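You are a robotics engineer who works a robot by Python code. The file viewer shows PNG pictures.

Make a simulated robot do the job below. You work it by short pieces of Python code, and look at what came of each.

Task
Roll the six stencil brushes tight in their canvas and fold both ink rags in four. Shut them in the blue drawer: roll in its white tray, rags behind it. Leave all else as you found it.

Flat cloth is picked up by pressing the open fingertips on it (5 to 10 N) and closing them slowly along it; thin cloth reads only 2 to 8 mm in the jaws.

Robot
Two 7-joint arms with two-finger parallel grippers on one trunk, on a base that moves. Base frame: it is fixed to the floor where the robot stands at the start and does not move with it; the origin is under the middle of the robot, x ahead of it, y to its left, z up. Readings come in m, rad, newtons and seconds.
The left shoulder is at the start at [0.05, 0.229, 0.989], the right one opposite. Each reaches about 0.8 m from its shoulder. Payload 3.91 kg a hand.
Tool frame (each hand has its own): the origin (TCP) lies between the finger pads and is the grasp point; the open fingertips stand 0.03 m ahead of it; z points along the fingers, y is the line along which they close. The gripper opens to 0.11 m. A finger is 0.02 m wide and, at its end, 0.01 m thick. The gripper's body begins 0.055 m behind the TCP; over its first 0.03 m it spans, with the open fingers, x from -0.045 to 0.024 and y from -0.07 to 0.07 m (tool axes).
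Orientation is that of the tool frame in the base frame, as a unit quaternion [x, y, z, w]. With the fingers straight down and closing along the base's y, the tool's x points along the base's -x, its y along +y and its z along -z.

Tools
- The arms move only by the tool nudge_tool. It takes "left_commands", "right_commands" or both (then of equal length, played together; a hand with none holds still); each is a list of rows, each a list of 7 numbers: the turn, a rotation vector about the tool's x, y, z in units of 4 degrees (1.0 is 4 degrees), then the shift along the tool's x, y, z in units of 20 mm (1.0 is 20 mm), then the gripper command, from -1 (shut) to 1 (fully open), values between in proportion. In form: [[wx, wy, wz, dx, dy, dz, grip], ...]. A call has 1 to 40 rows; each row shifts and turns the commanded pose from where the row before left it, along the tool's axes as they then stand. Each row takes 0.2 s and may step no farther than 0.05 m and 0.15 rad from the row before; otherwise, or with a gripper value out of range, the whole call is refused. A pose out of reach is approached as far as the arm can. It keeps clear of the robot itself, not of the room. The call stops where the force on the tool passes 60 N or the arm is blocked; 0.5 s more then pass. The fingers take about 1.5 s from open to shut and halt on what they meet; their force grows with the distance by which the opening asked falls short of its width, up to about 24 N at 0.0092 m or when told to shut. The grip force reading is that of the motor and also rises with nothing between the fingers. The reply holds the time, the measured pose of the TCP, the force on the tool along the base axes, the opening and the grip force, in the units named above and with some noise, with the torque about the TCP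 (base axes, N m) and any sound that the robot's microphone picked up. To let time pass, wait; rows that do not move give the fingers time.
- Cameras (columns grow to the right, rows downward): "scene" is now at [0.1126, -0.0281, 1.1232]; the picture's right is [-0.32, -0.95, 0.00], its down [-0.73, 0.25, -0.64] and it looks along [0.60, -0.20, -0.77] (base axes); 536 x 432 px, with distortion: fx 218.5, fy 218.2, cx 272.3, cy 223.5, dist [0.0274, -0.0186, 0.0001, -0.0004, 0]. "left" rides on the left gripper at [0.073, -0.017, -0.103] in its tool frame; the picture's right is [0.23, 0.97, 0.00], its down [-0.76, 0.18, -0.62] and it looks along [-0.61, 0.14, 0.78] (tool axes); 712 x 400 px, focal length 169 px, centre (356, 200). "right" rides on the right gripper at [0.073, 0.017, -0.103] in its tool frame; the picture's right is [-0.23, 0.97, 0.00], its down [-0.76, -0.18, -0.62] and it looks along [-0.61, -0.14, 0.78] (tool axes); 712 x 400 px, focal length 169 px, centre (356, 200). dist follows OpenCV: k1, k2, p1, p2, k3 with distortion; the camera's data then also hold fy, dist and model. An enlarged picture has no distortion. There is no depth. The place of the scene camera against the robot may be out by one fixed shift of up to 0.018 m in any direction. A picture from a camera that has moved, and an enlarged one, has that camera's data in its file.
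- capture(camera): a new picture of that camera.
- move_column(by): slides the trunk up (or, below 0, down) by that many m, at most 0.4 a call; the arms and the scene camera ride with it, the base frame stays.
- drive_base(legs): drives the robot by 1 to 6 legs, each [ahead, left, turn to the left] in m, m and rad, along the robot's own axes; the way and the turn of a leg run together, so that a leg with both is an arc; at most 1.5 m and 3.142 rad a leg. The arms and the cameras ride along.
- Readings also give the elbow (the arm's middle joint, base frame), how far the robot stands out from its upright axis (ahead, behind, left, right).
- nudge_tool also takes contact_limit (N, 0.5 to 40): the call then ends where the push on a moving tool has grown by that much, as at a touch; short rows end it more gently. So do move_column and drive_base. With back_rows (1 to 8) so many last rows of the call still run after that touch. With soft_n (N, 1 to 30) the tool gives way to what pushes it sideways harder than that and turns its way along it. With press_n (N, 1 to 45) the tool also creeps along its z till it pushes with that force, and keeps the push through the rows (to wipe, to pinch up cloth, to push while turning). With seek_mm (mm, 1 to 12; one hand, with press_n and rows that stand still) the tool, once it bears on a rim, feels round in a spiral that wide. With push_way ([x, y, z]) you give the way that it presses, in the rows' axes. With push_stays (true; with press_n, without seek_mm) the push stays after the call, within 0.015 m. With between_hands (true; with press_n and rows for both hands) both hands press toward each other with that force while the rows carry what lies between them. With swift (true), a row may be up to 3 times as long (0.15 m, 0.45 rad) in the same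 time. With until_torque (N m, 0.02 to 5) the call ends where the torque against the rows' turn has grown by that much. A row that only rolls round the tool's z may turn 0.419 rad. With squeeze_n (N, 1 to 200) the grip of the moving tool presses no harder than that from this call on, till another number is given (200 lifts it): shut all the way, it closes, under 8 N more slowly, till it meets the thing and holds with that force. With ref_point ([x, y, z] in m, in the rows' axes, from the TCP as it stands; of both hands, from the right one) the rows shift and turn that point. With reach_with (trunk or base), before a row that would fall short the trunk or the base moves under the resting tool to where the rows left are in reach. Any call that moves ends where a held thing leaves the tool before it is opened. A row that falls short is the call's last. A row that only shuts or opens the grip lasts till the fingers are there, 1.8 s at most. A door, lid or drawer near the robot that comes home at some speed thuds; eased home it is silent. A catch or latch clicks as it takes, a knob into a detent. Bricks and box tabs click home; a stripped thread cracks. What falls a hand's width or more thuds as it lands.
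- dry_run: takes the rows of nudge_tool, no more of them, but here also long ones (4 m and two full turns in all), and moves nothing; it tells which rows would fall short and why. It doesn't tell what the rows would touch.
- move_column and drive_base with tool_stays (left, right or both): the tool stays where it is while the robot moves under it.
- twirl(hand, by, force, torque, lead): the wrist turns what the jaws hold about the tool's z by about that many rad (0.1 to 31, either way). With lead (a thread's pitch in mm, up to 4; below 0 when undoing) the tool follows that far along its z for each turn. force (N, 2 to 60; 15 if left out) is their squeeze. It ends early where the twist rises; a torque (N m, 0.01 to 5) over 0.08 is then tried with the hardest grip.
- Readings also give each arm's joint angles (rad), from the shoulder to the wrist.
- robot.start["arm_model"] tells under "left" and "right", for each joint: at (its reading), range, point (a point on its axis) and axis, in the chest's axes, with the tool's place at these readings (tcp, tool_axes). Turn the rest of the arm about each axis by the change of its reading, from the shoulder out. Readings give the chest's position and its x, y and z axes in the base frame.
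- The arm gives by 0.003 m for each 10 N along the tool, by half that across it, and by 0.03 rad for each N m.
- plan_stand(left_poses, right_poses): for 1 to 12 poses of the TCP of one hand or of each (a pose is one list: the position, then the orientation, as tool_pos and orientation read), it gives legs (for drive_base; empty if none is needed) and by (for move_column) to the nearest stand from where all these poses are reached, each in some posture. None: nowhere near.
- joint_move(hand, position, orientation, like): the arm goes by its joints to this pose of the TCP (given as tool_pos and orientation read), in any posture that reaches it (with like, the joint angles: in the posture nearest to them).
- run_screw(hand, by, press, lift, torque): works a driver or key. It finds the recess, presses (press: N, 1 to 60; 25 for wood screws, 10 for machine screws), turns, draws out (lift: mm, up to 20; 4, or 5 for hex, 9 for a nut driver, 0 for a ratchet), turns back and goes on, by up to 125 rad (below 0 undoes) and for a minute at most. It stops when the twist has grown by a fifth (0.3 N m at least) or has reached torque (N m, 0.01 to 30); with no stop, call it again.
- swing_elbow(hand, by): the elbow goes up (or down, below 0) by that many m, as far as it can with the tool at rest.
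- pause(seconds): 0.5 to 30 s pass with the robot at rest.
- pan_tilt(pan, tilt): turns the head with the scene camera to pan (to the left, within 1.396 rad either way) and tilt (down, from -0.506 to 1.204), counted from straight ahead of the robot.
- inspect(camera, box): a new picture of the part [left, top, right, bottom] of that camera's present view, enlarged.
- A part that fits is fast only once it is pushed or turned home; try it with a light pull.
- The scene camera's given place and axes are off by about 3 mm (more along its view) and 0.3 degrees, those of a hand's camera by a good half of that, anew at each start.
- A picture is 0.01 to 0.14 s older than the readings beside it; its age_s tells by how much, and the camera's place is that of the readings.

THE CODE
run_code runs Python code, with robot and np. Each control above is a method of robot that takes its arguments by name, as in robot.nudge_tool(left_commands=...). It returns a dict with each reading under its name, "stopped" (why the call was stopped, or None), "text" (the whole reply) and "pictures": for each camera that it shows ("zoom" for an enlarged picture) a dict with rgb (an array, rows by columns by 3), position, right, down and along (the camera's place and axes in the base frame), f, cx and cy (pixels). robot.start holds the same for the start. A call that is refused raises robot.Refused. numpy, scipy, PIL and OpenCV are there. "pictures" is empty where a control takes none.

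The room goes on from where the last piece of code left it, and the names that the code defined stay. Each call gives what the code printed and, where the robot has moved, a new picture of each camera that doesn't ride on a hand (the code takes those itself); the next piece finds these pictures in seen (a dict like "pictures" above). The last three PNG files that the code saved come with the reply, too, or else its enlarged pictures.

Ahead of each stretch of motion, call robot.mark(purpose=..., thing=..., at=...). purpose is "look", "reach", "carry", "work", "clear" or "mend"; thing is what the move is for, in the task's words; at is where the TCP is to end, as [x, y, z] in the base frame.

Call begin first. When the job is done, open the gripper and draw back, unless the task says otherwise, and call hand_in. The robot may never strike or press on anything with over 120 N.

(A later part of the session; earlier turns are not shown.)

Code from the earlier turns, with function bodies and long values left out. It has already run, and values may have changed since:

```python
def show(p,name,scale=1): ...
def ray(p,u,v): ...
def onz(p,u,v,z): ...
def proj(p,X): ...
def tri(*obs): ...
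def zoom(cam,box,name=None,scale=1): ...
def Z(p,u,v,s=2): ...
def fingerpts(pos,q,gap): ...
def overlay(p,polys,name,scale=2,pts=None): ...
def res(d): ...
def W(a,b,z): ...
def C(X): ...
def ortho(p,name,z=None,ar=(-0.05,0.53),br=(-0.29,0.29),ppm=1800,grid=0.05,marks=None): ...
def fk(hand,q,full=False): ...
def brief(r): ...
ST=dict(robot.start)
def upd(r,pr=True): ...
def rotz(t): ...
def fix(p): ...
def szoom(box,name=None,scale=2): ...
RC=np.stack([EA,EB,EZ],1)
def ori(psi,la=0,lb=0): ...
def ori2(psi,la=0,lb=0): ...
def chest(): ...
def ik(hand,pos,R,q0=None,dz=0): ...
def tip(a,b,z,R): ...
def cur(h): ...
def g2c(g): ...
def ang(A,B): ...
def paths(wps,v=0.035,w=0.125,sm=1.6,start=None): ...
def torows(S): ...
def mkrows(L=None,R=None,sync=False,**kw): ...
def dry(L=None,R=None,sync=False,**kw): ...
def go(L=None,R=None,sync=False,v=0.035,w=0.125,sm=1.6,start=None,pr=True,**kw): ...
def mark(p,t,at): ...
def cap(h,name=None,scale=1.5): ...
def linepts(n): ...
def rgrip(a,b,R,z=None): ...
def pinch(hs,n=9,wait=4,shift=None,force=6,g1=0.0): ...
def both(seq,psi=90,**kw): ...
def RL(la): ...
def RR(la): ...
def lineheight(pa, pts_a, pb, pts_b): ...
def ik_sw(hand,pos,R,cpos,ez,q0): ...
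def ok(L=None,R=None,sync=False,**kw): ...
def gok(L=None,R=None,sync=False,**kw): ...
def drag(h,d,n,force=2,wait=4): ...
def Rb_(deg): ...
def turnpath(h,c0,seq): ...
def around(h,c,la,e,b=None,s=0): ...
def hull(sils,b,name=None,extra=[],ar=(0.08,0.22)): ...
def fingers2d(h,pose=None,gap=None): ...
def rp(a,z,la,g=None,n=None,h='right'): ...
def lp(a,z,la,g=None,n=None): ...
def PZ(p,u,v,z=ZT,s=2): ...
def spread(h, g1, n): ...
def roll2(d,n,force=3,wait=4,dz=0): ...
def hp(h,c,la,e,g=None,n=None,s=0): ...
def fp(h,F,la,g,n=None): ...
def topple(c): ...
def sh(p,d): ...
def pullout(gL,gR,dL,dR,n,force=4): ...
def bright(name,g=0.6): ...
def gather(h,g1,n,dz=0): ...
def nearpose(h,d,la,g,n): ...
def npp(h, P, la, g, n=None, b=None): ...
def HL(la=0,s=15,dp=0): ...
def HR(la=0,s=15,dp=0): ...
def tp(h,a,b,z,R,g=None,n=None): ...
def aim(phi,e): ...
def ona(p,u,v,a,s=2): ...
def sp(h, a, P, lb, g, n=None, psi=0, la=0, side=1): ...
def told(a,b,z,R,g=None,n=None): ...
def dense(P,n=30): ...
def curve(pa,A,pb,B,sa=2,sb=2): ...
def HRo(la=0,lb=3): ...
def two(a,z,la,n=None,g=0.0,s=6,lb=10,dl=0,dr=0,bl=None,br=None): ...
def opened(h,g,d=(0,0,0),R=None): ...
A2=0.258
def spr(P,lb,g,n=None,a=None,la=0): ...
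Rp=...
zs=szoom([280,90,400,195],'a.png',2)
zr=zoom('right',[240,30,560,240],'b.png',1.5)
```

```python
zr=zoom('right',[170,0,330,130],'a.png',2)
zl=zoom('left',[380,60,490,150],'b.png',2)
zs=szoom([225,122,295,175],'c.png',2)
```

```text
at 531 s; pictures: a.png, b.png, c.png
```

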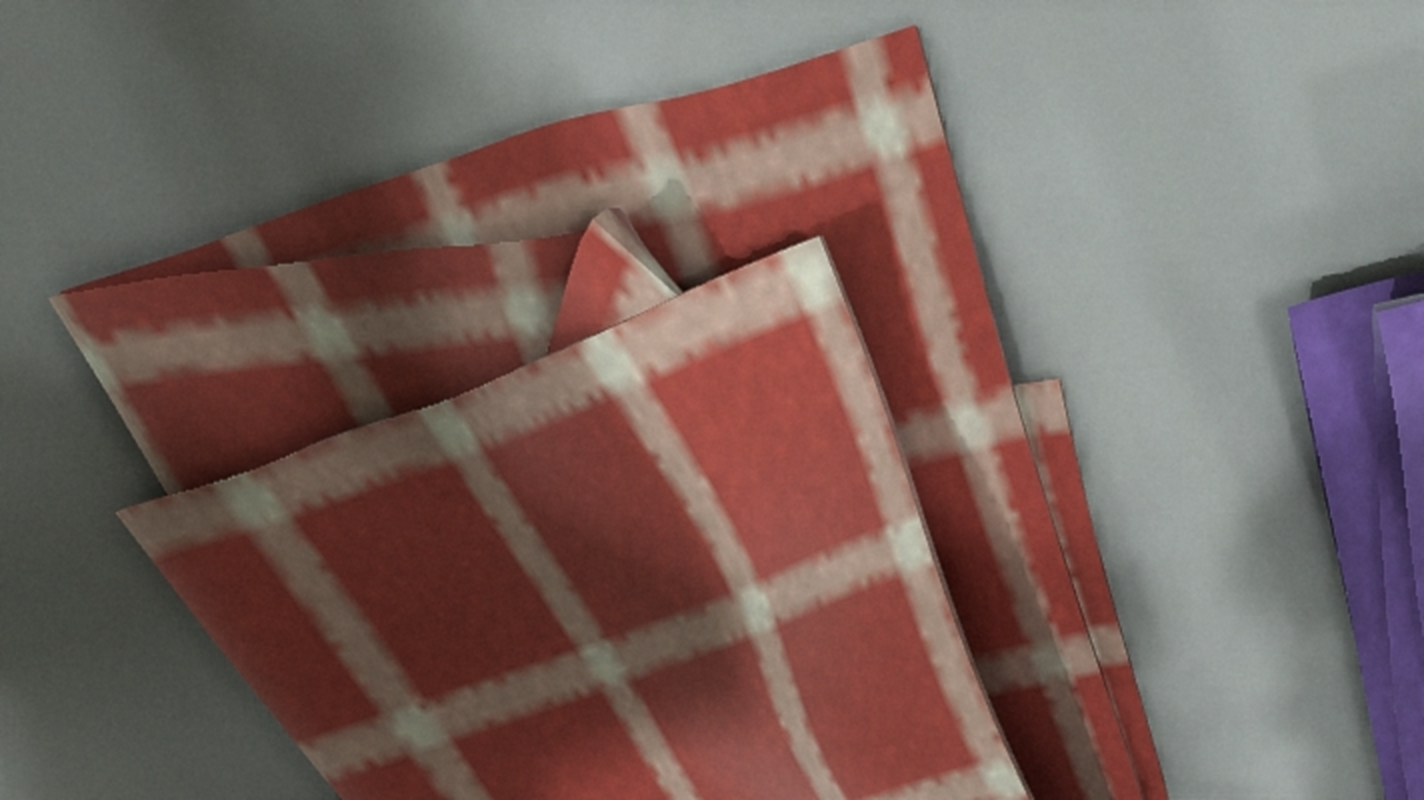

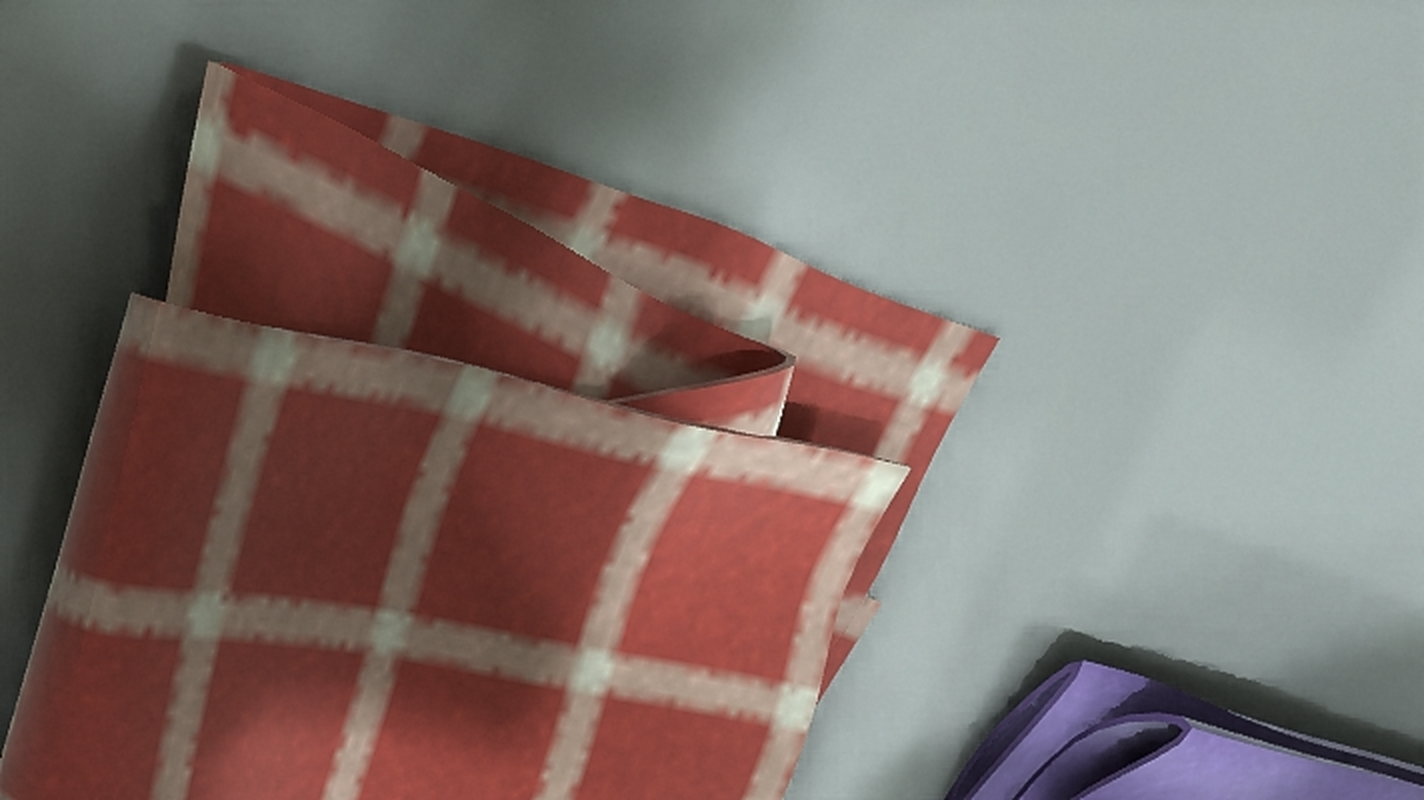

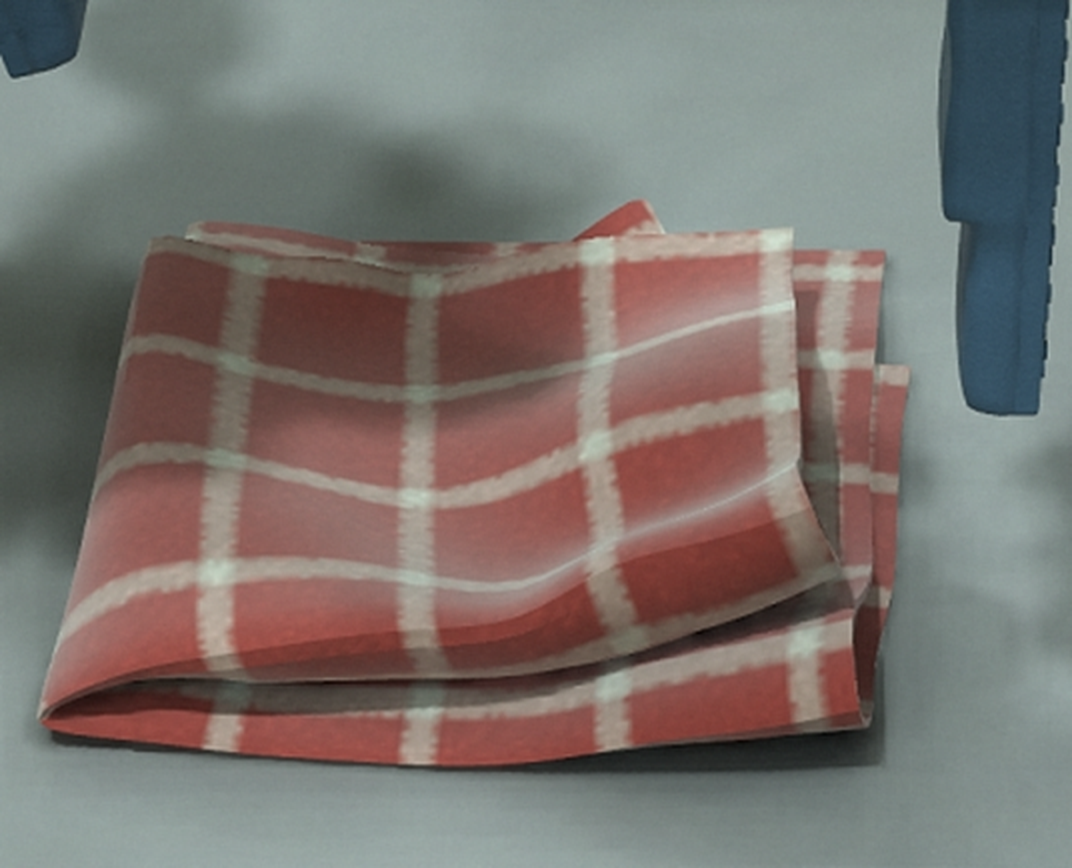

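```python
def T3(n,*o):
    X,e=tri(*o);print(n,C(X),e);return C(X)
T3('top corner',Z(zr,821,236),Z(zl,909,467),Z(zs,792,229))
T3('top corner LR',Z(zr,821,236),Z(zl,909,467))
T3('top k3',Z(zr,608,362),Z(zl,682,447),Z(zs,598,252))
T3('top k2',Z(zr,447,430),Z(zl,470,393),Z(zs,425,285))
T3('top k4 r1',Z(zr,910,545),Z(zl,792,708),Z(zs,778,310))
T3('top k3 r1',Z(zr,754,608),Z(zl,590,672),Z(zs,600,358))
T3('top k2 r1',Z(zr,598,663),Z(zl,387,630),Z(zs,422,393))
T3('top k4 r2',Z(zr,1000,780),Z(zs,780,403))
T3('hinge top',Z(zr,600,215),Z(zl,790,365),Z(zs,640,202))
T3('layer3 k2',Z(zr,523,310),Z(zl,607,350))
T3('layer2 corner',Z(zr,917,26),Z(zl,999,339),Z(zs,884,251))
T3('layer1 corner',Z(zr,1060,379),Z(zl,879,601),Z(zs,909,366))
T3('layer2 r1',Z(zr,966,425),Z(zs,830,358))
```

```text
top corner [0.3443 0.0278 0.8387] [0.003, 0.0027, 0.0032]
top corner LR [0.3448 0.0292 0.8436] [0.0008, 0.0008]
top k3 [0.3404 0.0599 0.8368] [0.0032, 0.002, 0.0032]
top k2 [0.3402 0.0883 0.8309] [0.0031, 0.0019, 0.0031]
top k4 r1 [0.314  0.0307 0.8433] [0.0034, 0.0023, 0.0033]
top k3 r1 [0.3123 0.0587 0.8356] [0.0032, 0.0019, 0.003]
top k2 r1 [0.3114 0.0877 0.83  ] [0.0036, 0.0015, 0.0033]
top k4 r2 [0.2851 0.0322 0.8438] [0.0031, 0.0031]
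hinge top [0.3516 0.0521 0.8388] [0.0024, 0.0025, 0.0029]
layer3 k2 [0.3488 0.072  0.8338] [0.0005, 0.0005]
layer2 corner [0.3602 0.0121 0.8249] [0.0032, 0.003, 0.0033]
layer1 corner [0.3268 0.0089 0.8247] [0.0033, 0.0026, 0.0031]
layer2 r1 [0.3251 0.0235 0.8252] [0.0031, 0.0031]
at 531 s; pictures: none, as the robot has not moved
```

```python
ch=C(np.array(ST['chest position']));print('chest',ch)
for ca in(-0.50,-0.55,-0.60):
    d=ch[0]-ca
    out=[]
    for name,h,w in[('Ldrag.26 la-45','left',told(0.26+d,0.08,0.828,ori2(0,-45,0))),('Ldrag.21 la-35','left',told(0.21+d,0.08,0.828,ori2(0,-35,0))),('Ldrag.21 la-50','left',told(0.21+d,0.08,0.828,ori2(0,-50,0))),
       ('rollL','left',told(0.128+d,0.146,0.83,RL(-10))),('rollR','right',told(0.128+d,0.068,0.83,RR(-10))),('rollR-20','right',told(0.128+d,0.068,0.83,RR(-20))),
       ('scoopR.065','right',told(0.065+d,-0.25,0.81,ori2(0,0,-48))),('scoopL.065','left',told(0.065+d,0.25,0.81,ori2(0,0,48))),('scoopR.18','right',told(0.18+d,-0.25,0.81,ori2(0,-15,-48)))]:
        q,e=ik(h,w[0],w[1])[:2];out.append('%s:%.3f(q4 %.2f)'%(name,e,q[3]))
    print(ca,out)
pr_=cap('right','a.png',1.5);pl=cap('left','b.png',1.5)
```

```text
chest [-0.2816  0.0396  1.0156]
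-0.5 ['Ldrag.26 la-45:0.000(q4 0.69)', 'Ldrag.21 la-35:0.000(q4 0.90)', 'Ldrag.21 la-50:0.000(q4 1.18)', 'rollL:0.000(q4 1.07)', 'rollR:0.000(q4 0.90)', 'rollR-20:0.000(q4 1.14)', 'scoopR.065:0.000(q4 0.92)', 'scoopL.065:0.000(q4 1.11)', 'scoopR.18:0.005(q4 0.13)']
-0.55 ['Ldrag.26 la-45:0.010(q4 0.13)', 'Ldrag.21 la-35:0.001(q4 0.13)', 'Ldrag.21 la-50:0.000(q4 0.81)', 'rollL:0.000(q4 0.60)', 'rollR:0.001(q4 0.13)', 'rollR-20:0.000(q4 0.74)', 'scoopR.065:0.000(q4 0.26)', 'scoopL.065:0.000(q4 0.70)', 'scoopR.18:0.016(q4 0.13)']
-0.6 ['Ldrag.26 la-45:0.040(q4 0.13)', 'Ldrag.21 la-35:0.019(q4 0.13)', 'Ldrag.21 la-50:0.005(q4 0.13)', 'rollL:0.008(q4 0.13)', 'rollR:0.013(q4 0.13)', 'rollR-20:0.005(q4 0.13)', 'scoopR.065:0.010(q4 0.13)', 'scoopL.065:0.005(q4 0.13)', 'scoopR.18:0.029(q4 0.13)']
at 531 s; pictures: a.png, b.png
```

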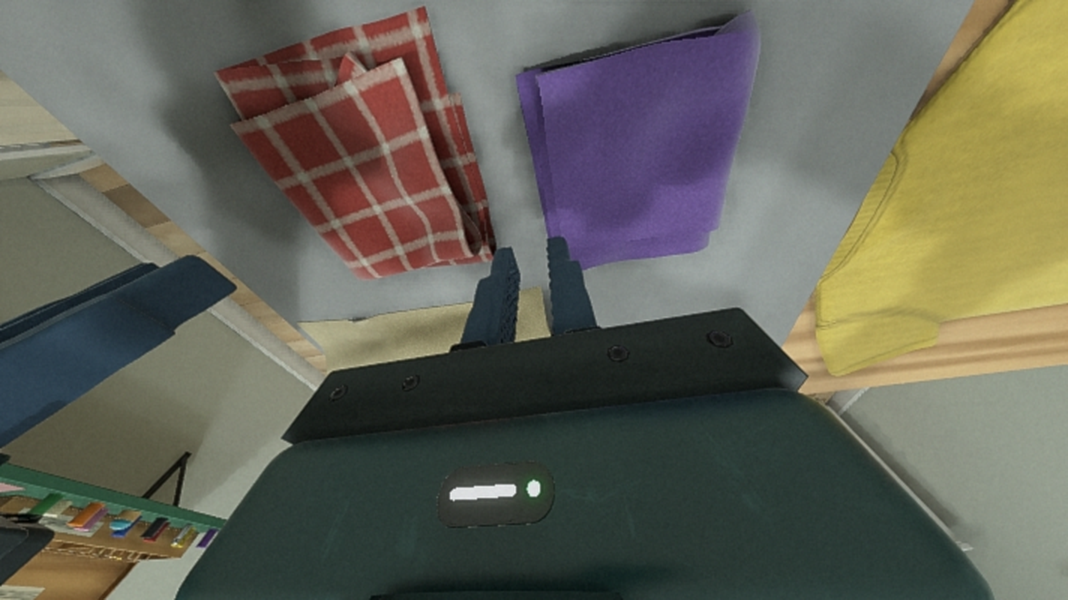

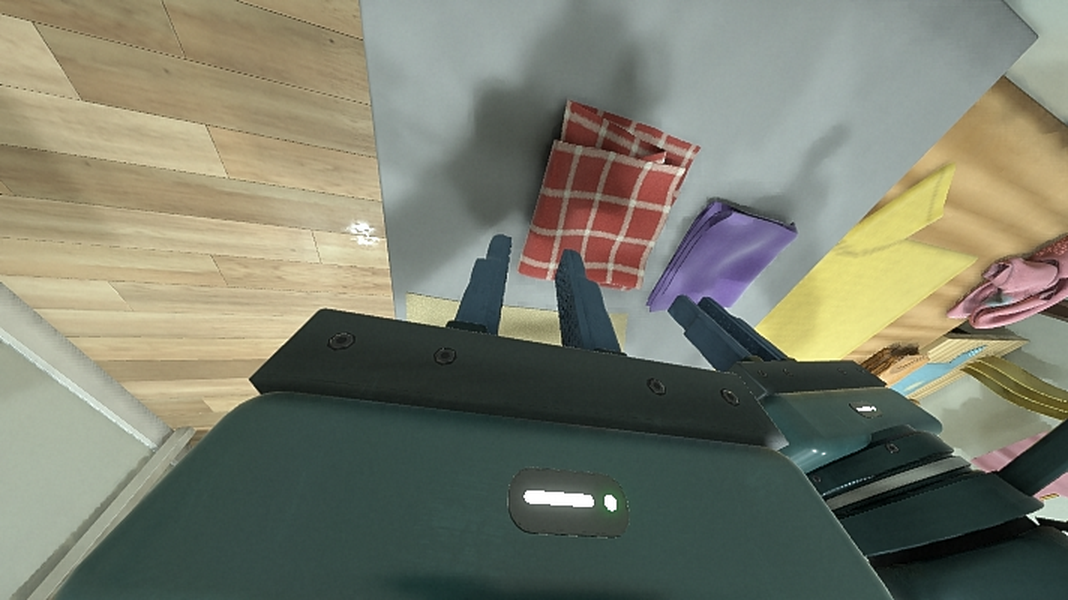

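```python
R0=ori2(0,0,0)
Rp=[tp('right',0.247,-0.055,0.868,R0,0.036,2),tp('right',0.247,-0.080,0.838,R0,0.04,3)]
mark('reach','purple rag',Rp[-1][0])
print(np.round(ik('right',*tp('right',0.060,-0.203,0.83,R0)[:2])[0],2))
gok(None,Rp)
zs=szoom([280,90,400,195],'a.png',2)
```

```text
[ 1.96  1.14 -1.89  2.29 -1.42  1.5   1.11]
rows 7 t=532.7 stop None
  r tip [ 0.2443 -0.0802  0.8345] err [ 0.3 -0.1  0. ] 0.2deg F [-1.  -0.2  0.4] gap 0.0395 gf 0.0 q [ 1.85  0.44 -1.88  1.42 -1.3   1.44  0.92]
   ["right joints allow a turn about the tool's z of: [2.269, -3.84]"]
at 533 s; pictures: scene, a.png
```

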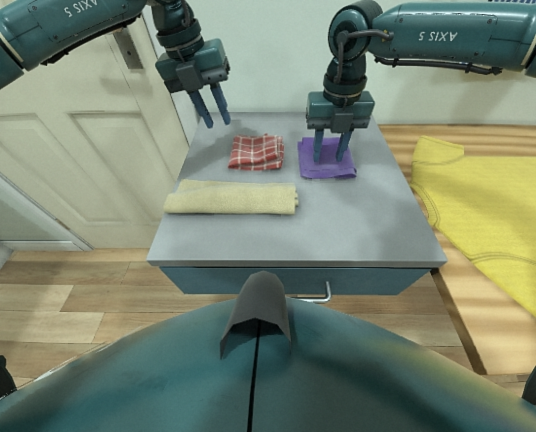

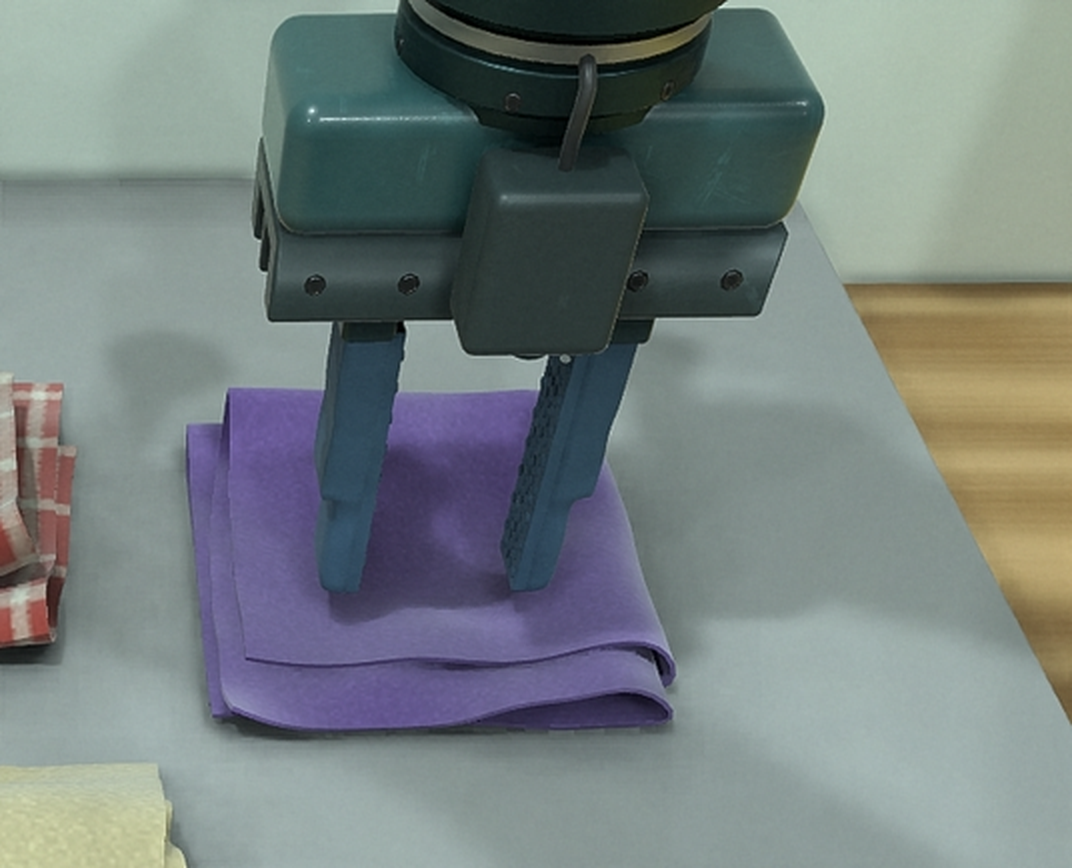

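```python
mark('carry','purple rag, to the edge where it can be taken up',cur('right')[0]+RC@np.array([-0.187,-0.123,-0.006]))
drag('right',[-0.187,-0.123,0],15,2.5,6)
zs=szoom([330,170,480,290],'a.png',2)
zr=cap('right','b.png',1.5)
```

```text
None tip [ 0.0564 -0.2025  0.8241] F [-0.2 -0.1  3.7]
at 537 s; pictures: scene, a.png, b.png
```

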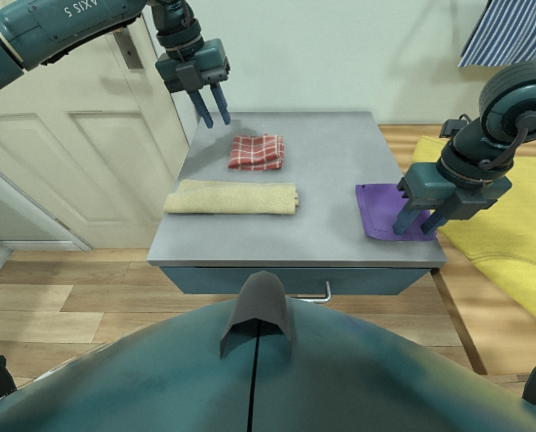

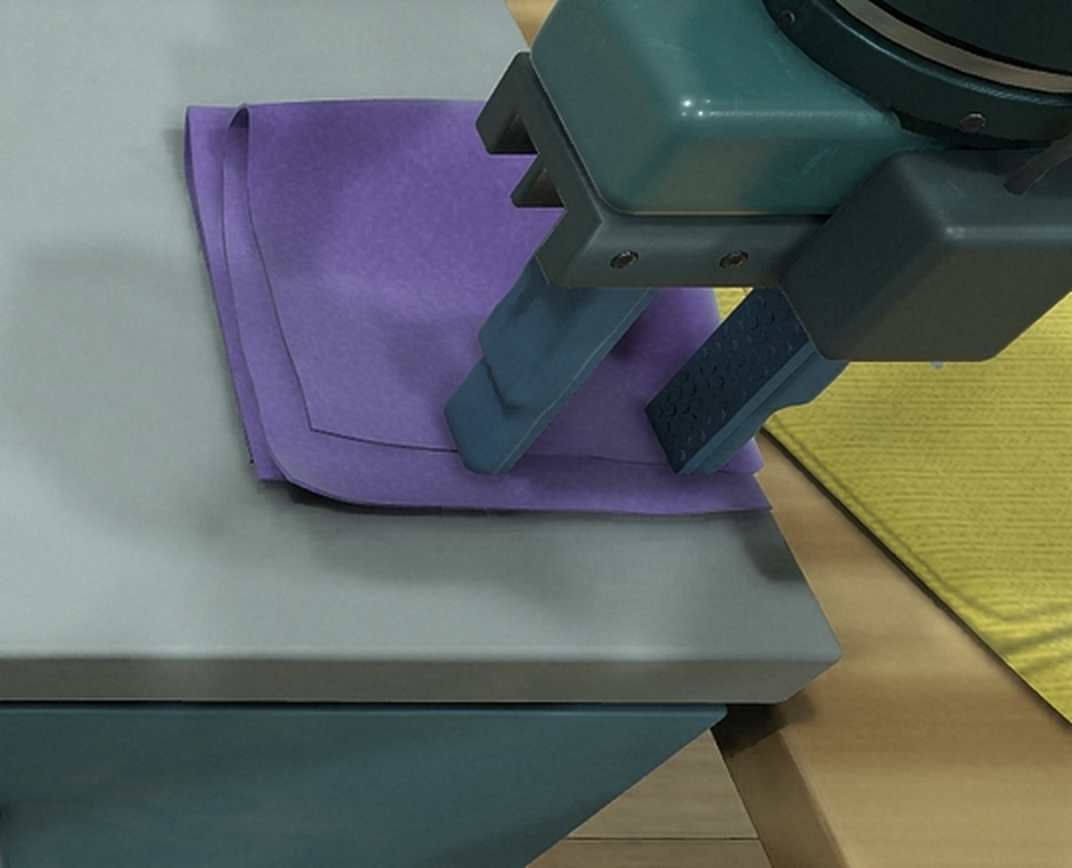

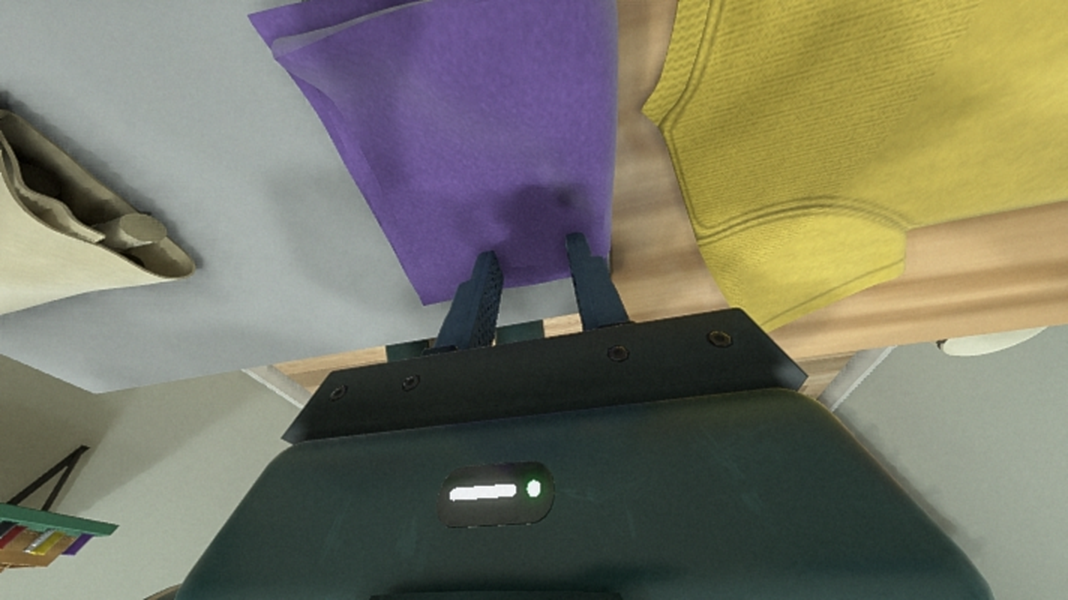

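```python
print(PZ(zs,770,509,0.826),PZ(zs,262,480,0.826),PZ(zs,187,107,0.834),PZ(zr,612,200,0.826,1.5),PZ(zr,618,20,0.83,1.5))
drag('right',[-0.026,-0.020,0],4,2.5,1)
zs=szoom([330,170,480,290],'a.png',2)
zr=cap('right','b.png',1.5)
```

```text
[ 0.0387 -0.2442  0.826 ] [ 0.0467 -0.1254  0.826 ] [ 0.1675 -0.1322  0.834 ] [ 0.0807 -0.248   0.826 ] [ 0.1425 -0.2518  0.83  ]
None tip [ 0.0306 -0.2233  0.8243] F [-0.4  0.2  2.4]
at 539 s; pictures: scene, a.png, b.png
```

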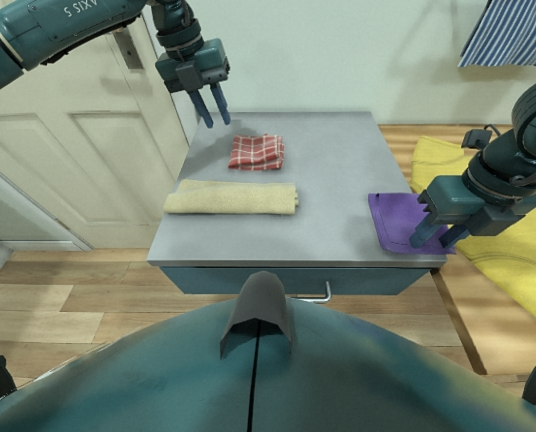

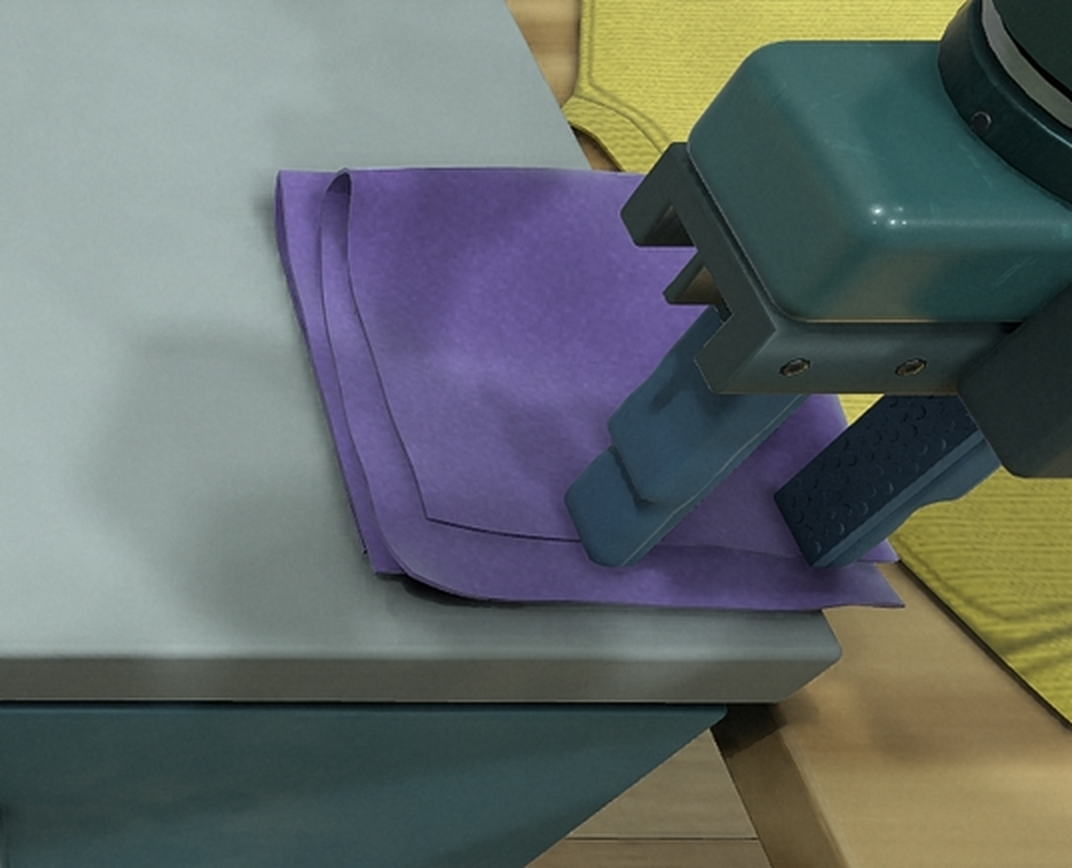

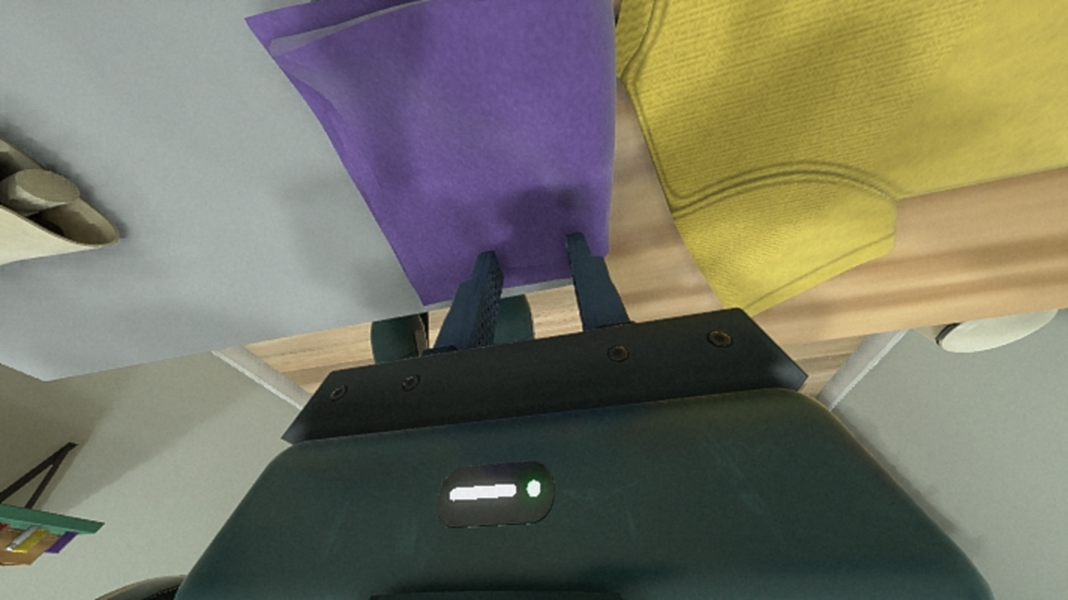

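```python
A3=0.322
p,Rm=cur('right');t=C(p+0.03*Rm[:,2])
Rp=[told(t[0]+0.003,t[1],0.86,R0,0.04,2),told(0.16,-0.13,0.895,ori2(0,0,-20),0.03),spr((-0.02,0.862),-45,0.026,None,a=A3-0.015),spr((0.006,0.841),-48,0.026,3,a=A3)]
mark('mend','red rag, tucked corner',spr((0.04,0.838),-48,0.0,a=A3)[0])
gok(None,Rp)
zr=zoom('right',[270,70,430,220],'a.png',2)
zs=szoom([245,115,315,170],'b.png',2)
zl=zoom('left',[380,60,490,150],'c.png',2)
```

```text
rows 17 t=542.6 stop None
  r tip [0.3186 0.0162 0.8458] err [-0.1  1.6 -1.2] 0.5deg F [-1.2 -0.3  0.4] gap 0.0271 gf 0.1 q [ 1.53  0.42 -1.57  1.01 -0.84  1.13  0.39]
   ["right joints allow a turn about the tool's z of: [2.967, -3.491]"]
at 543 s; pictures: scene, a.png, b.png, c.png
```

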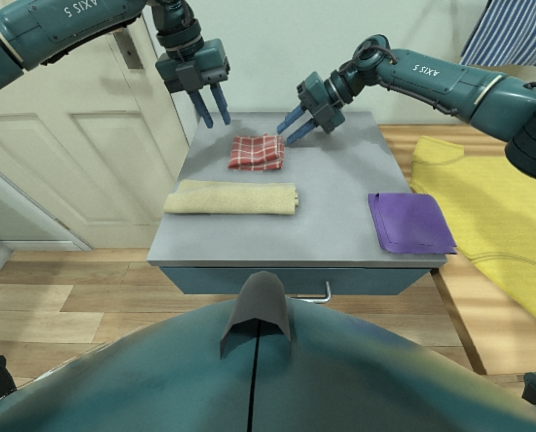

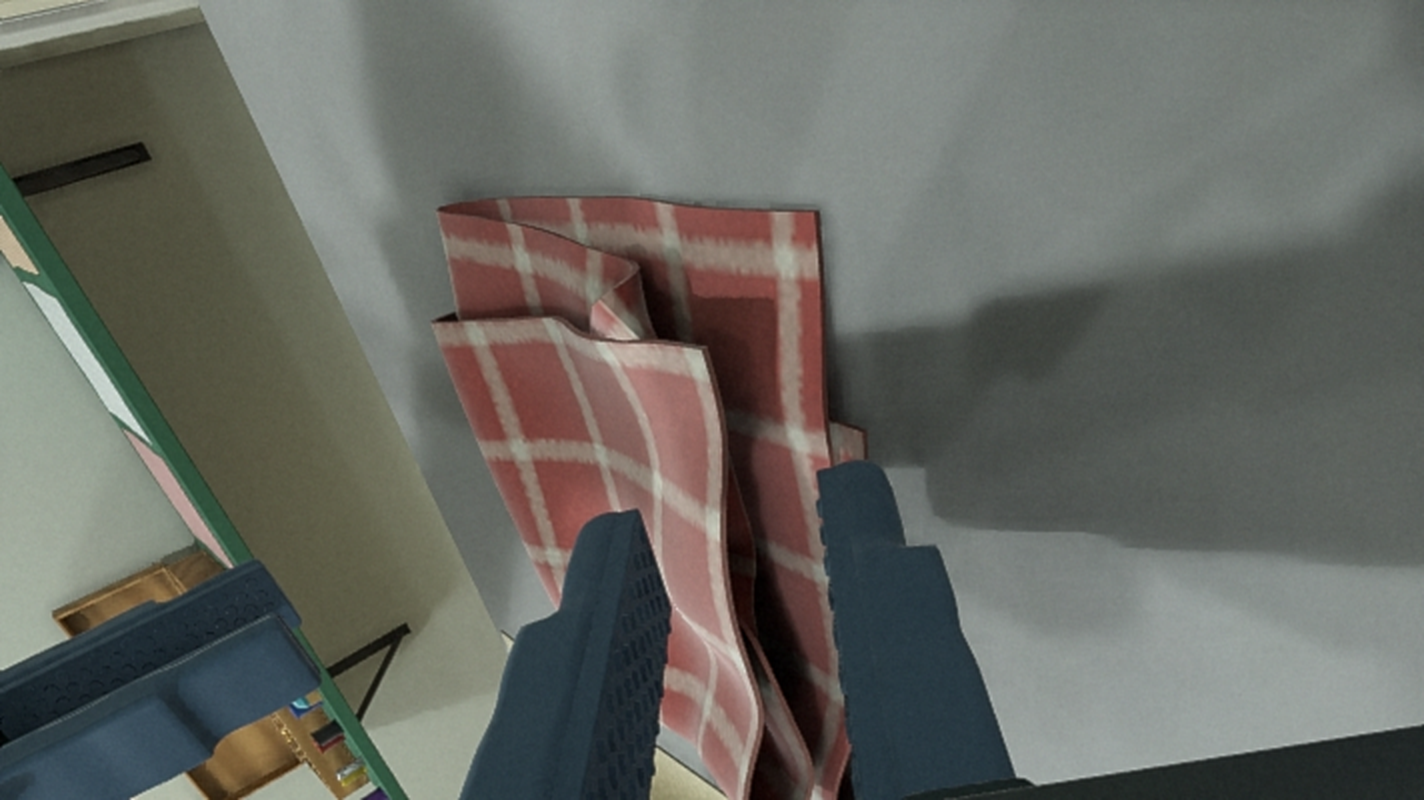

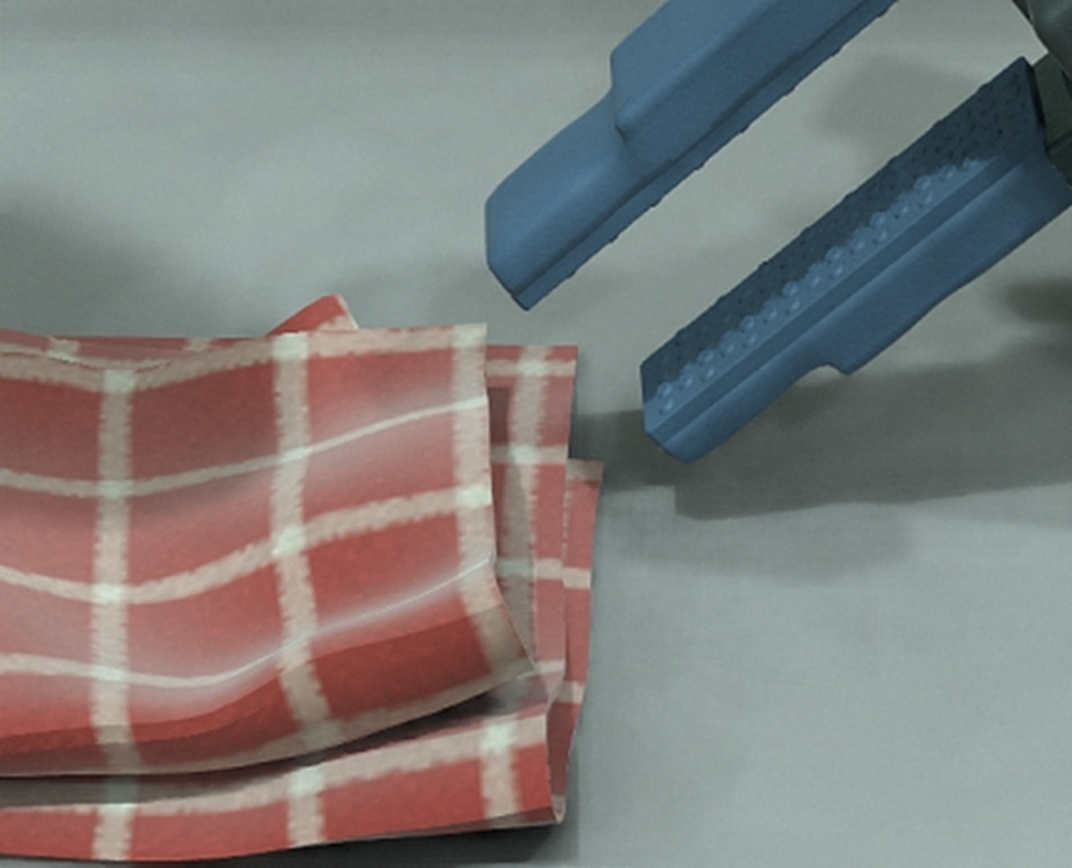

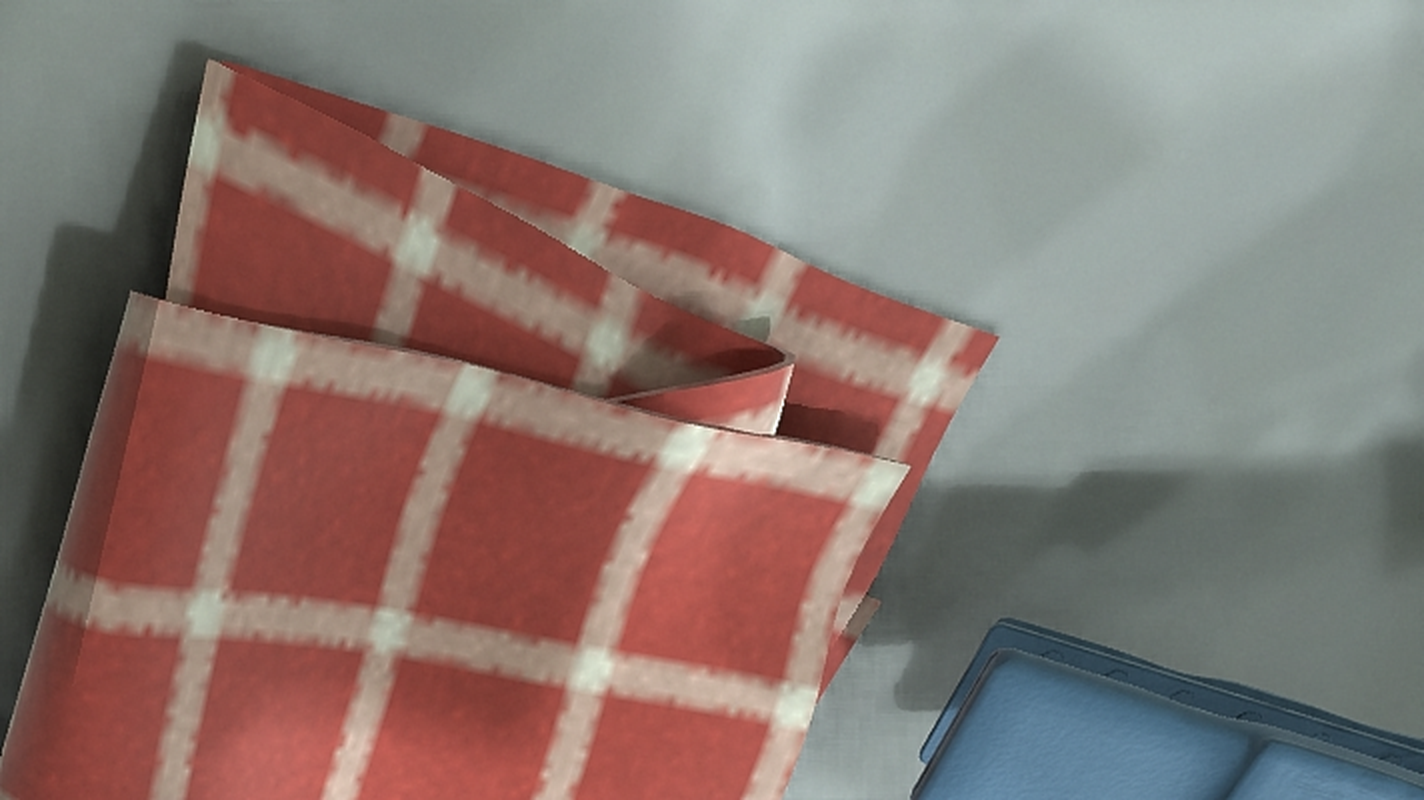

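```python
A3=0.331
gok(None,[spr((0.022,0.8375),-50,0.024,3,a=A3),spr((0.037,0.8375),-50,0.022,3,a=A3),spr((0.045,0.840),-50,0.02,2,a=A3)],sm=1.0)
zr=zoom('right',[290,100,410,200],'a.png',2)
zs=szoom([245,115,315,170],'b.png',2)
zl=zoom('left',[380,60,490,150],'c.png',2)
```

```text
rows 9 t=544.7 stop None
  r tip [0.3275 0.051  0.8442] err [-0.7 -0.5  0.1] 0.4deg F [-0.9 -0.4  0.2] gap 0.0210 gf 0.0 q [ 1.51  0.34 -1.55  0.94 -0.84  1.09  0.4 ]
   ["right joints allow a turn about the tool's z of: [2.967, -3.491]"]
at 545 s; pictures: scene, a.png, b.png, c.png
```

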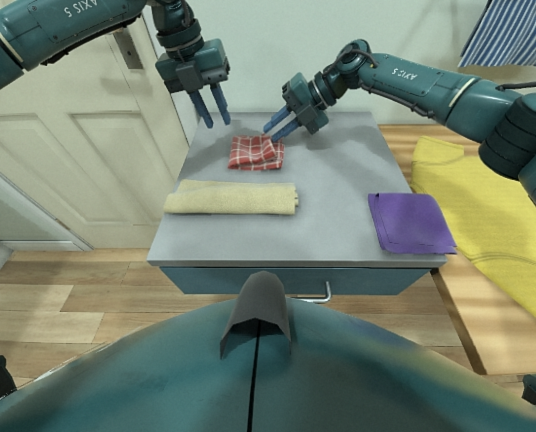

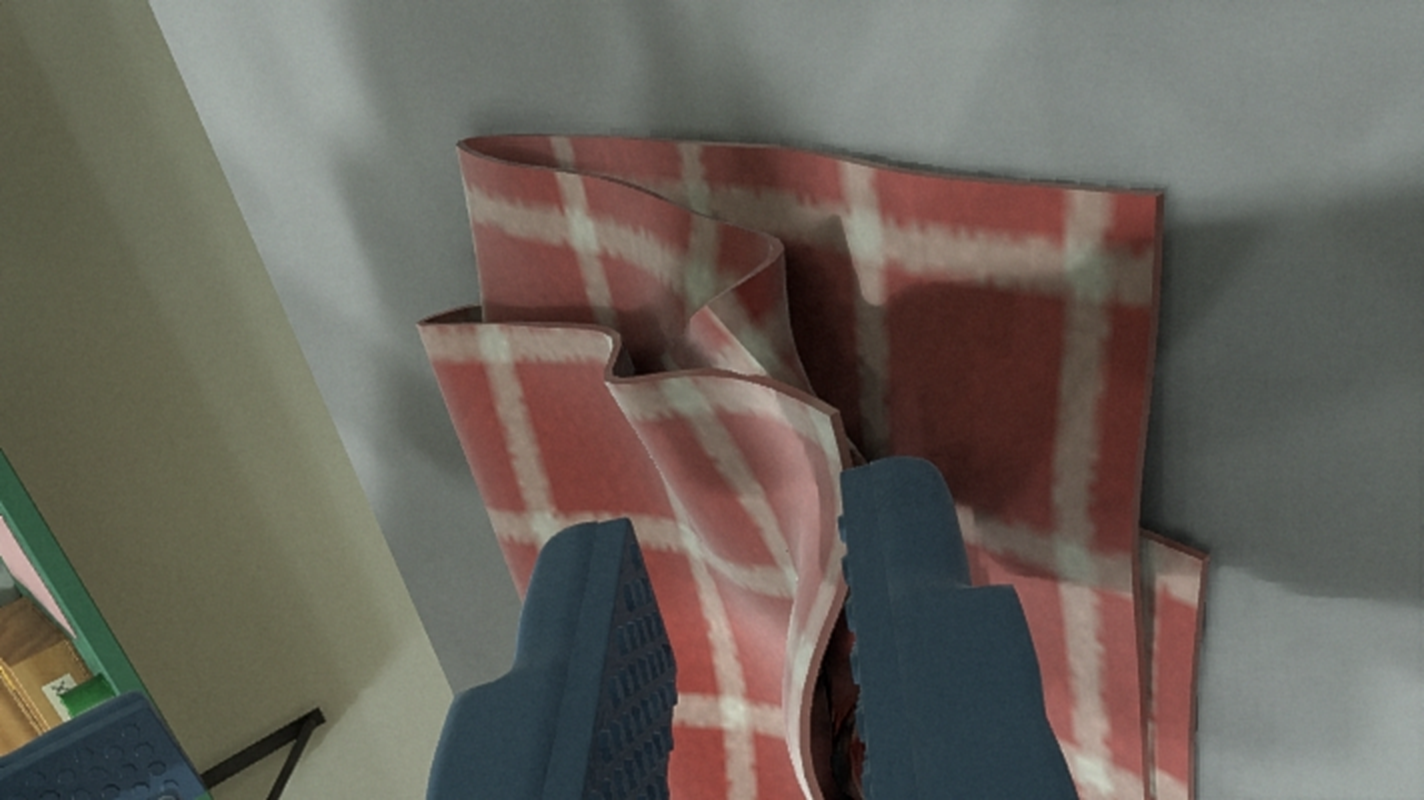

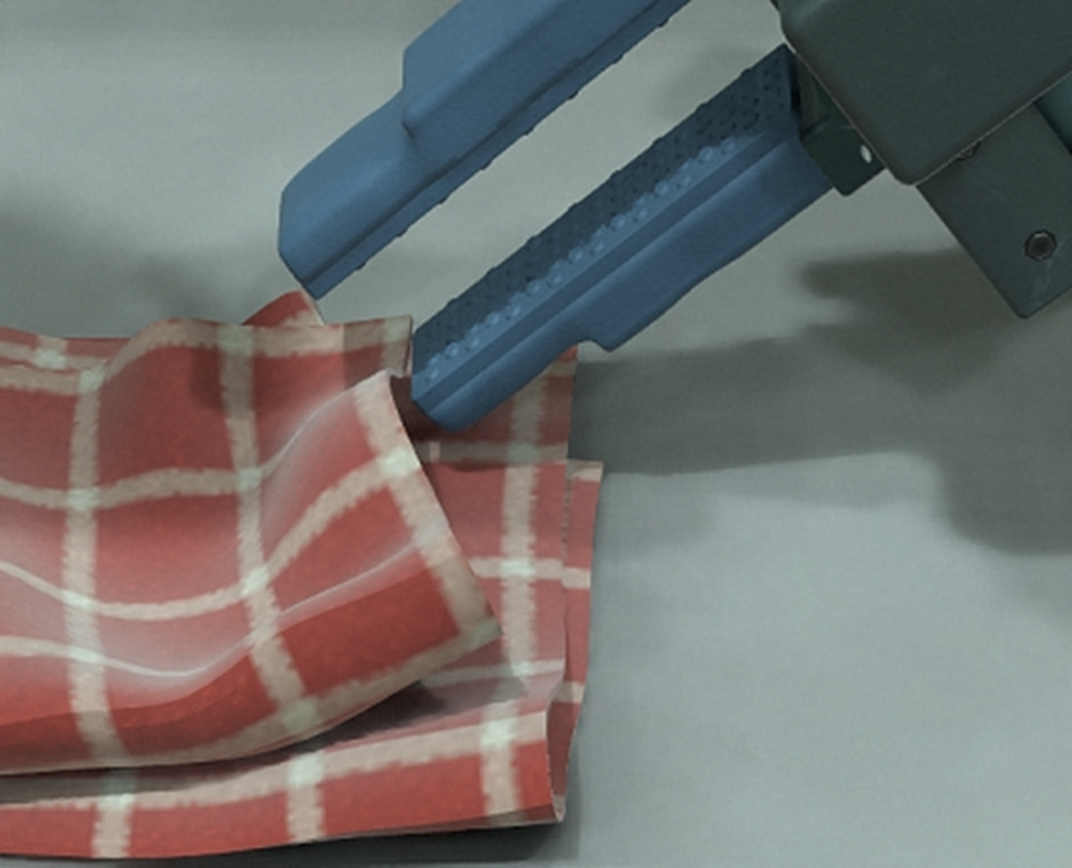

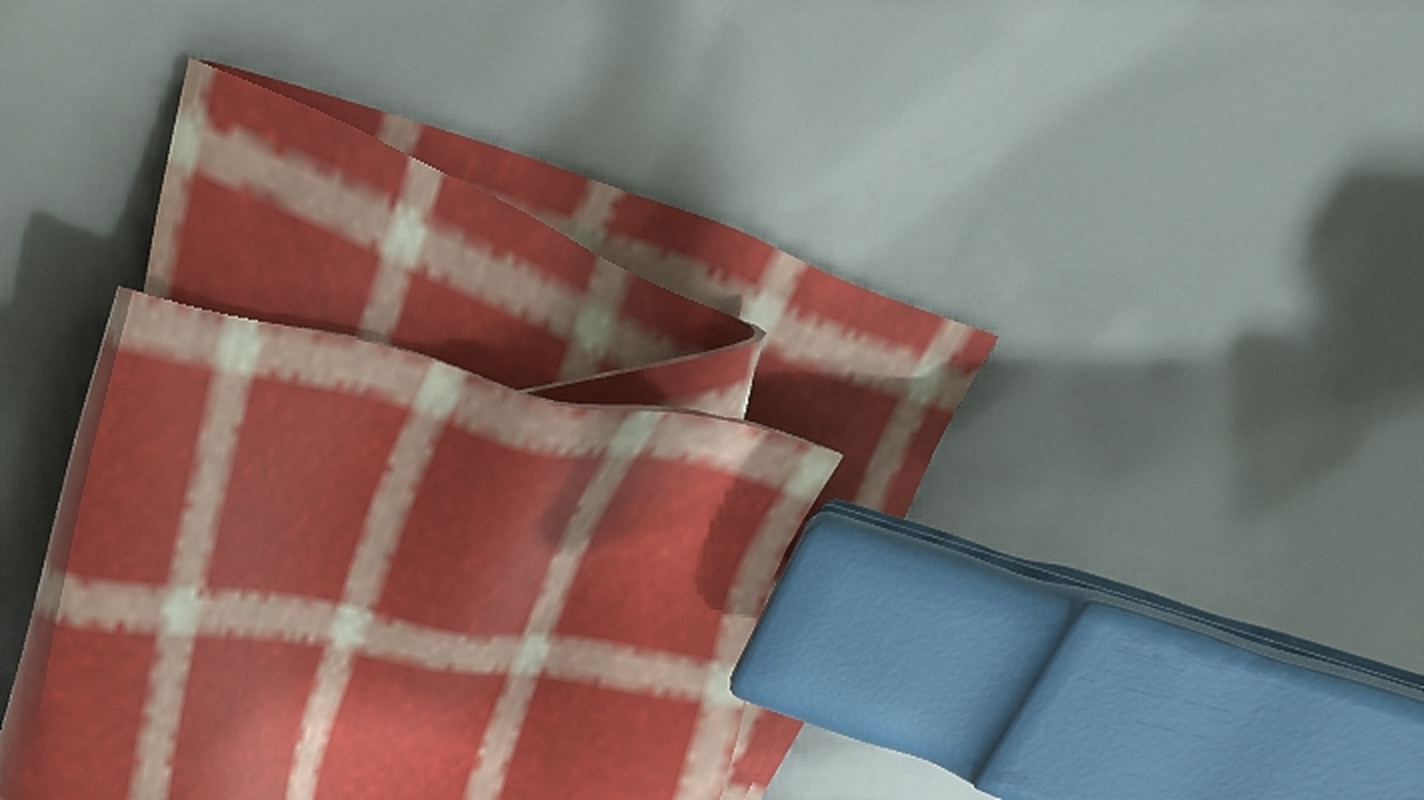

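```python
gok(None,[spr((0.031,0.838),-50,0.02,2,a=A3-0.002),spr((0.028,0.8345),-50,0.02,2,a=A3-0.004)],sm=1.0)
zr=zoom('right',[290,100,410,200],'a.png',2)
zs=szoom([245,115,315,170],'b.png',2)
zl=zoom('left',[380,60,490,150],'c.png',2)
```

```text
rows 5 t=546.1 stop None
  r tip [0.3241 0.0346 0.8383] err [ 0.1  0.1 -0.3] 0.1deg F [-0.8 -0.2  0.2] gap 0.0210 gf 0.0 q [ 1.49  0.38 -1.54  0.96 -0.83  1.1   0.37]
   ["right joints allow a turn about the tool's z of: [3.142, -3.491]"]
at 546 s; pictures: scene, a.png, b.png, c.png
```

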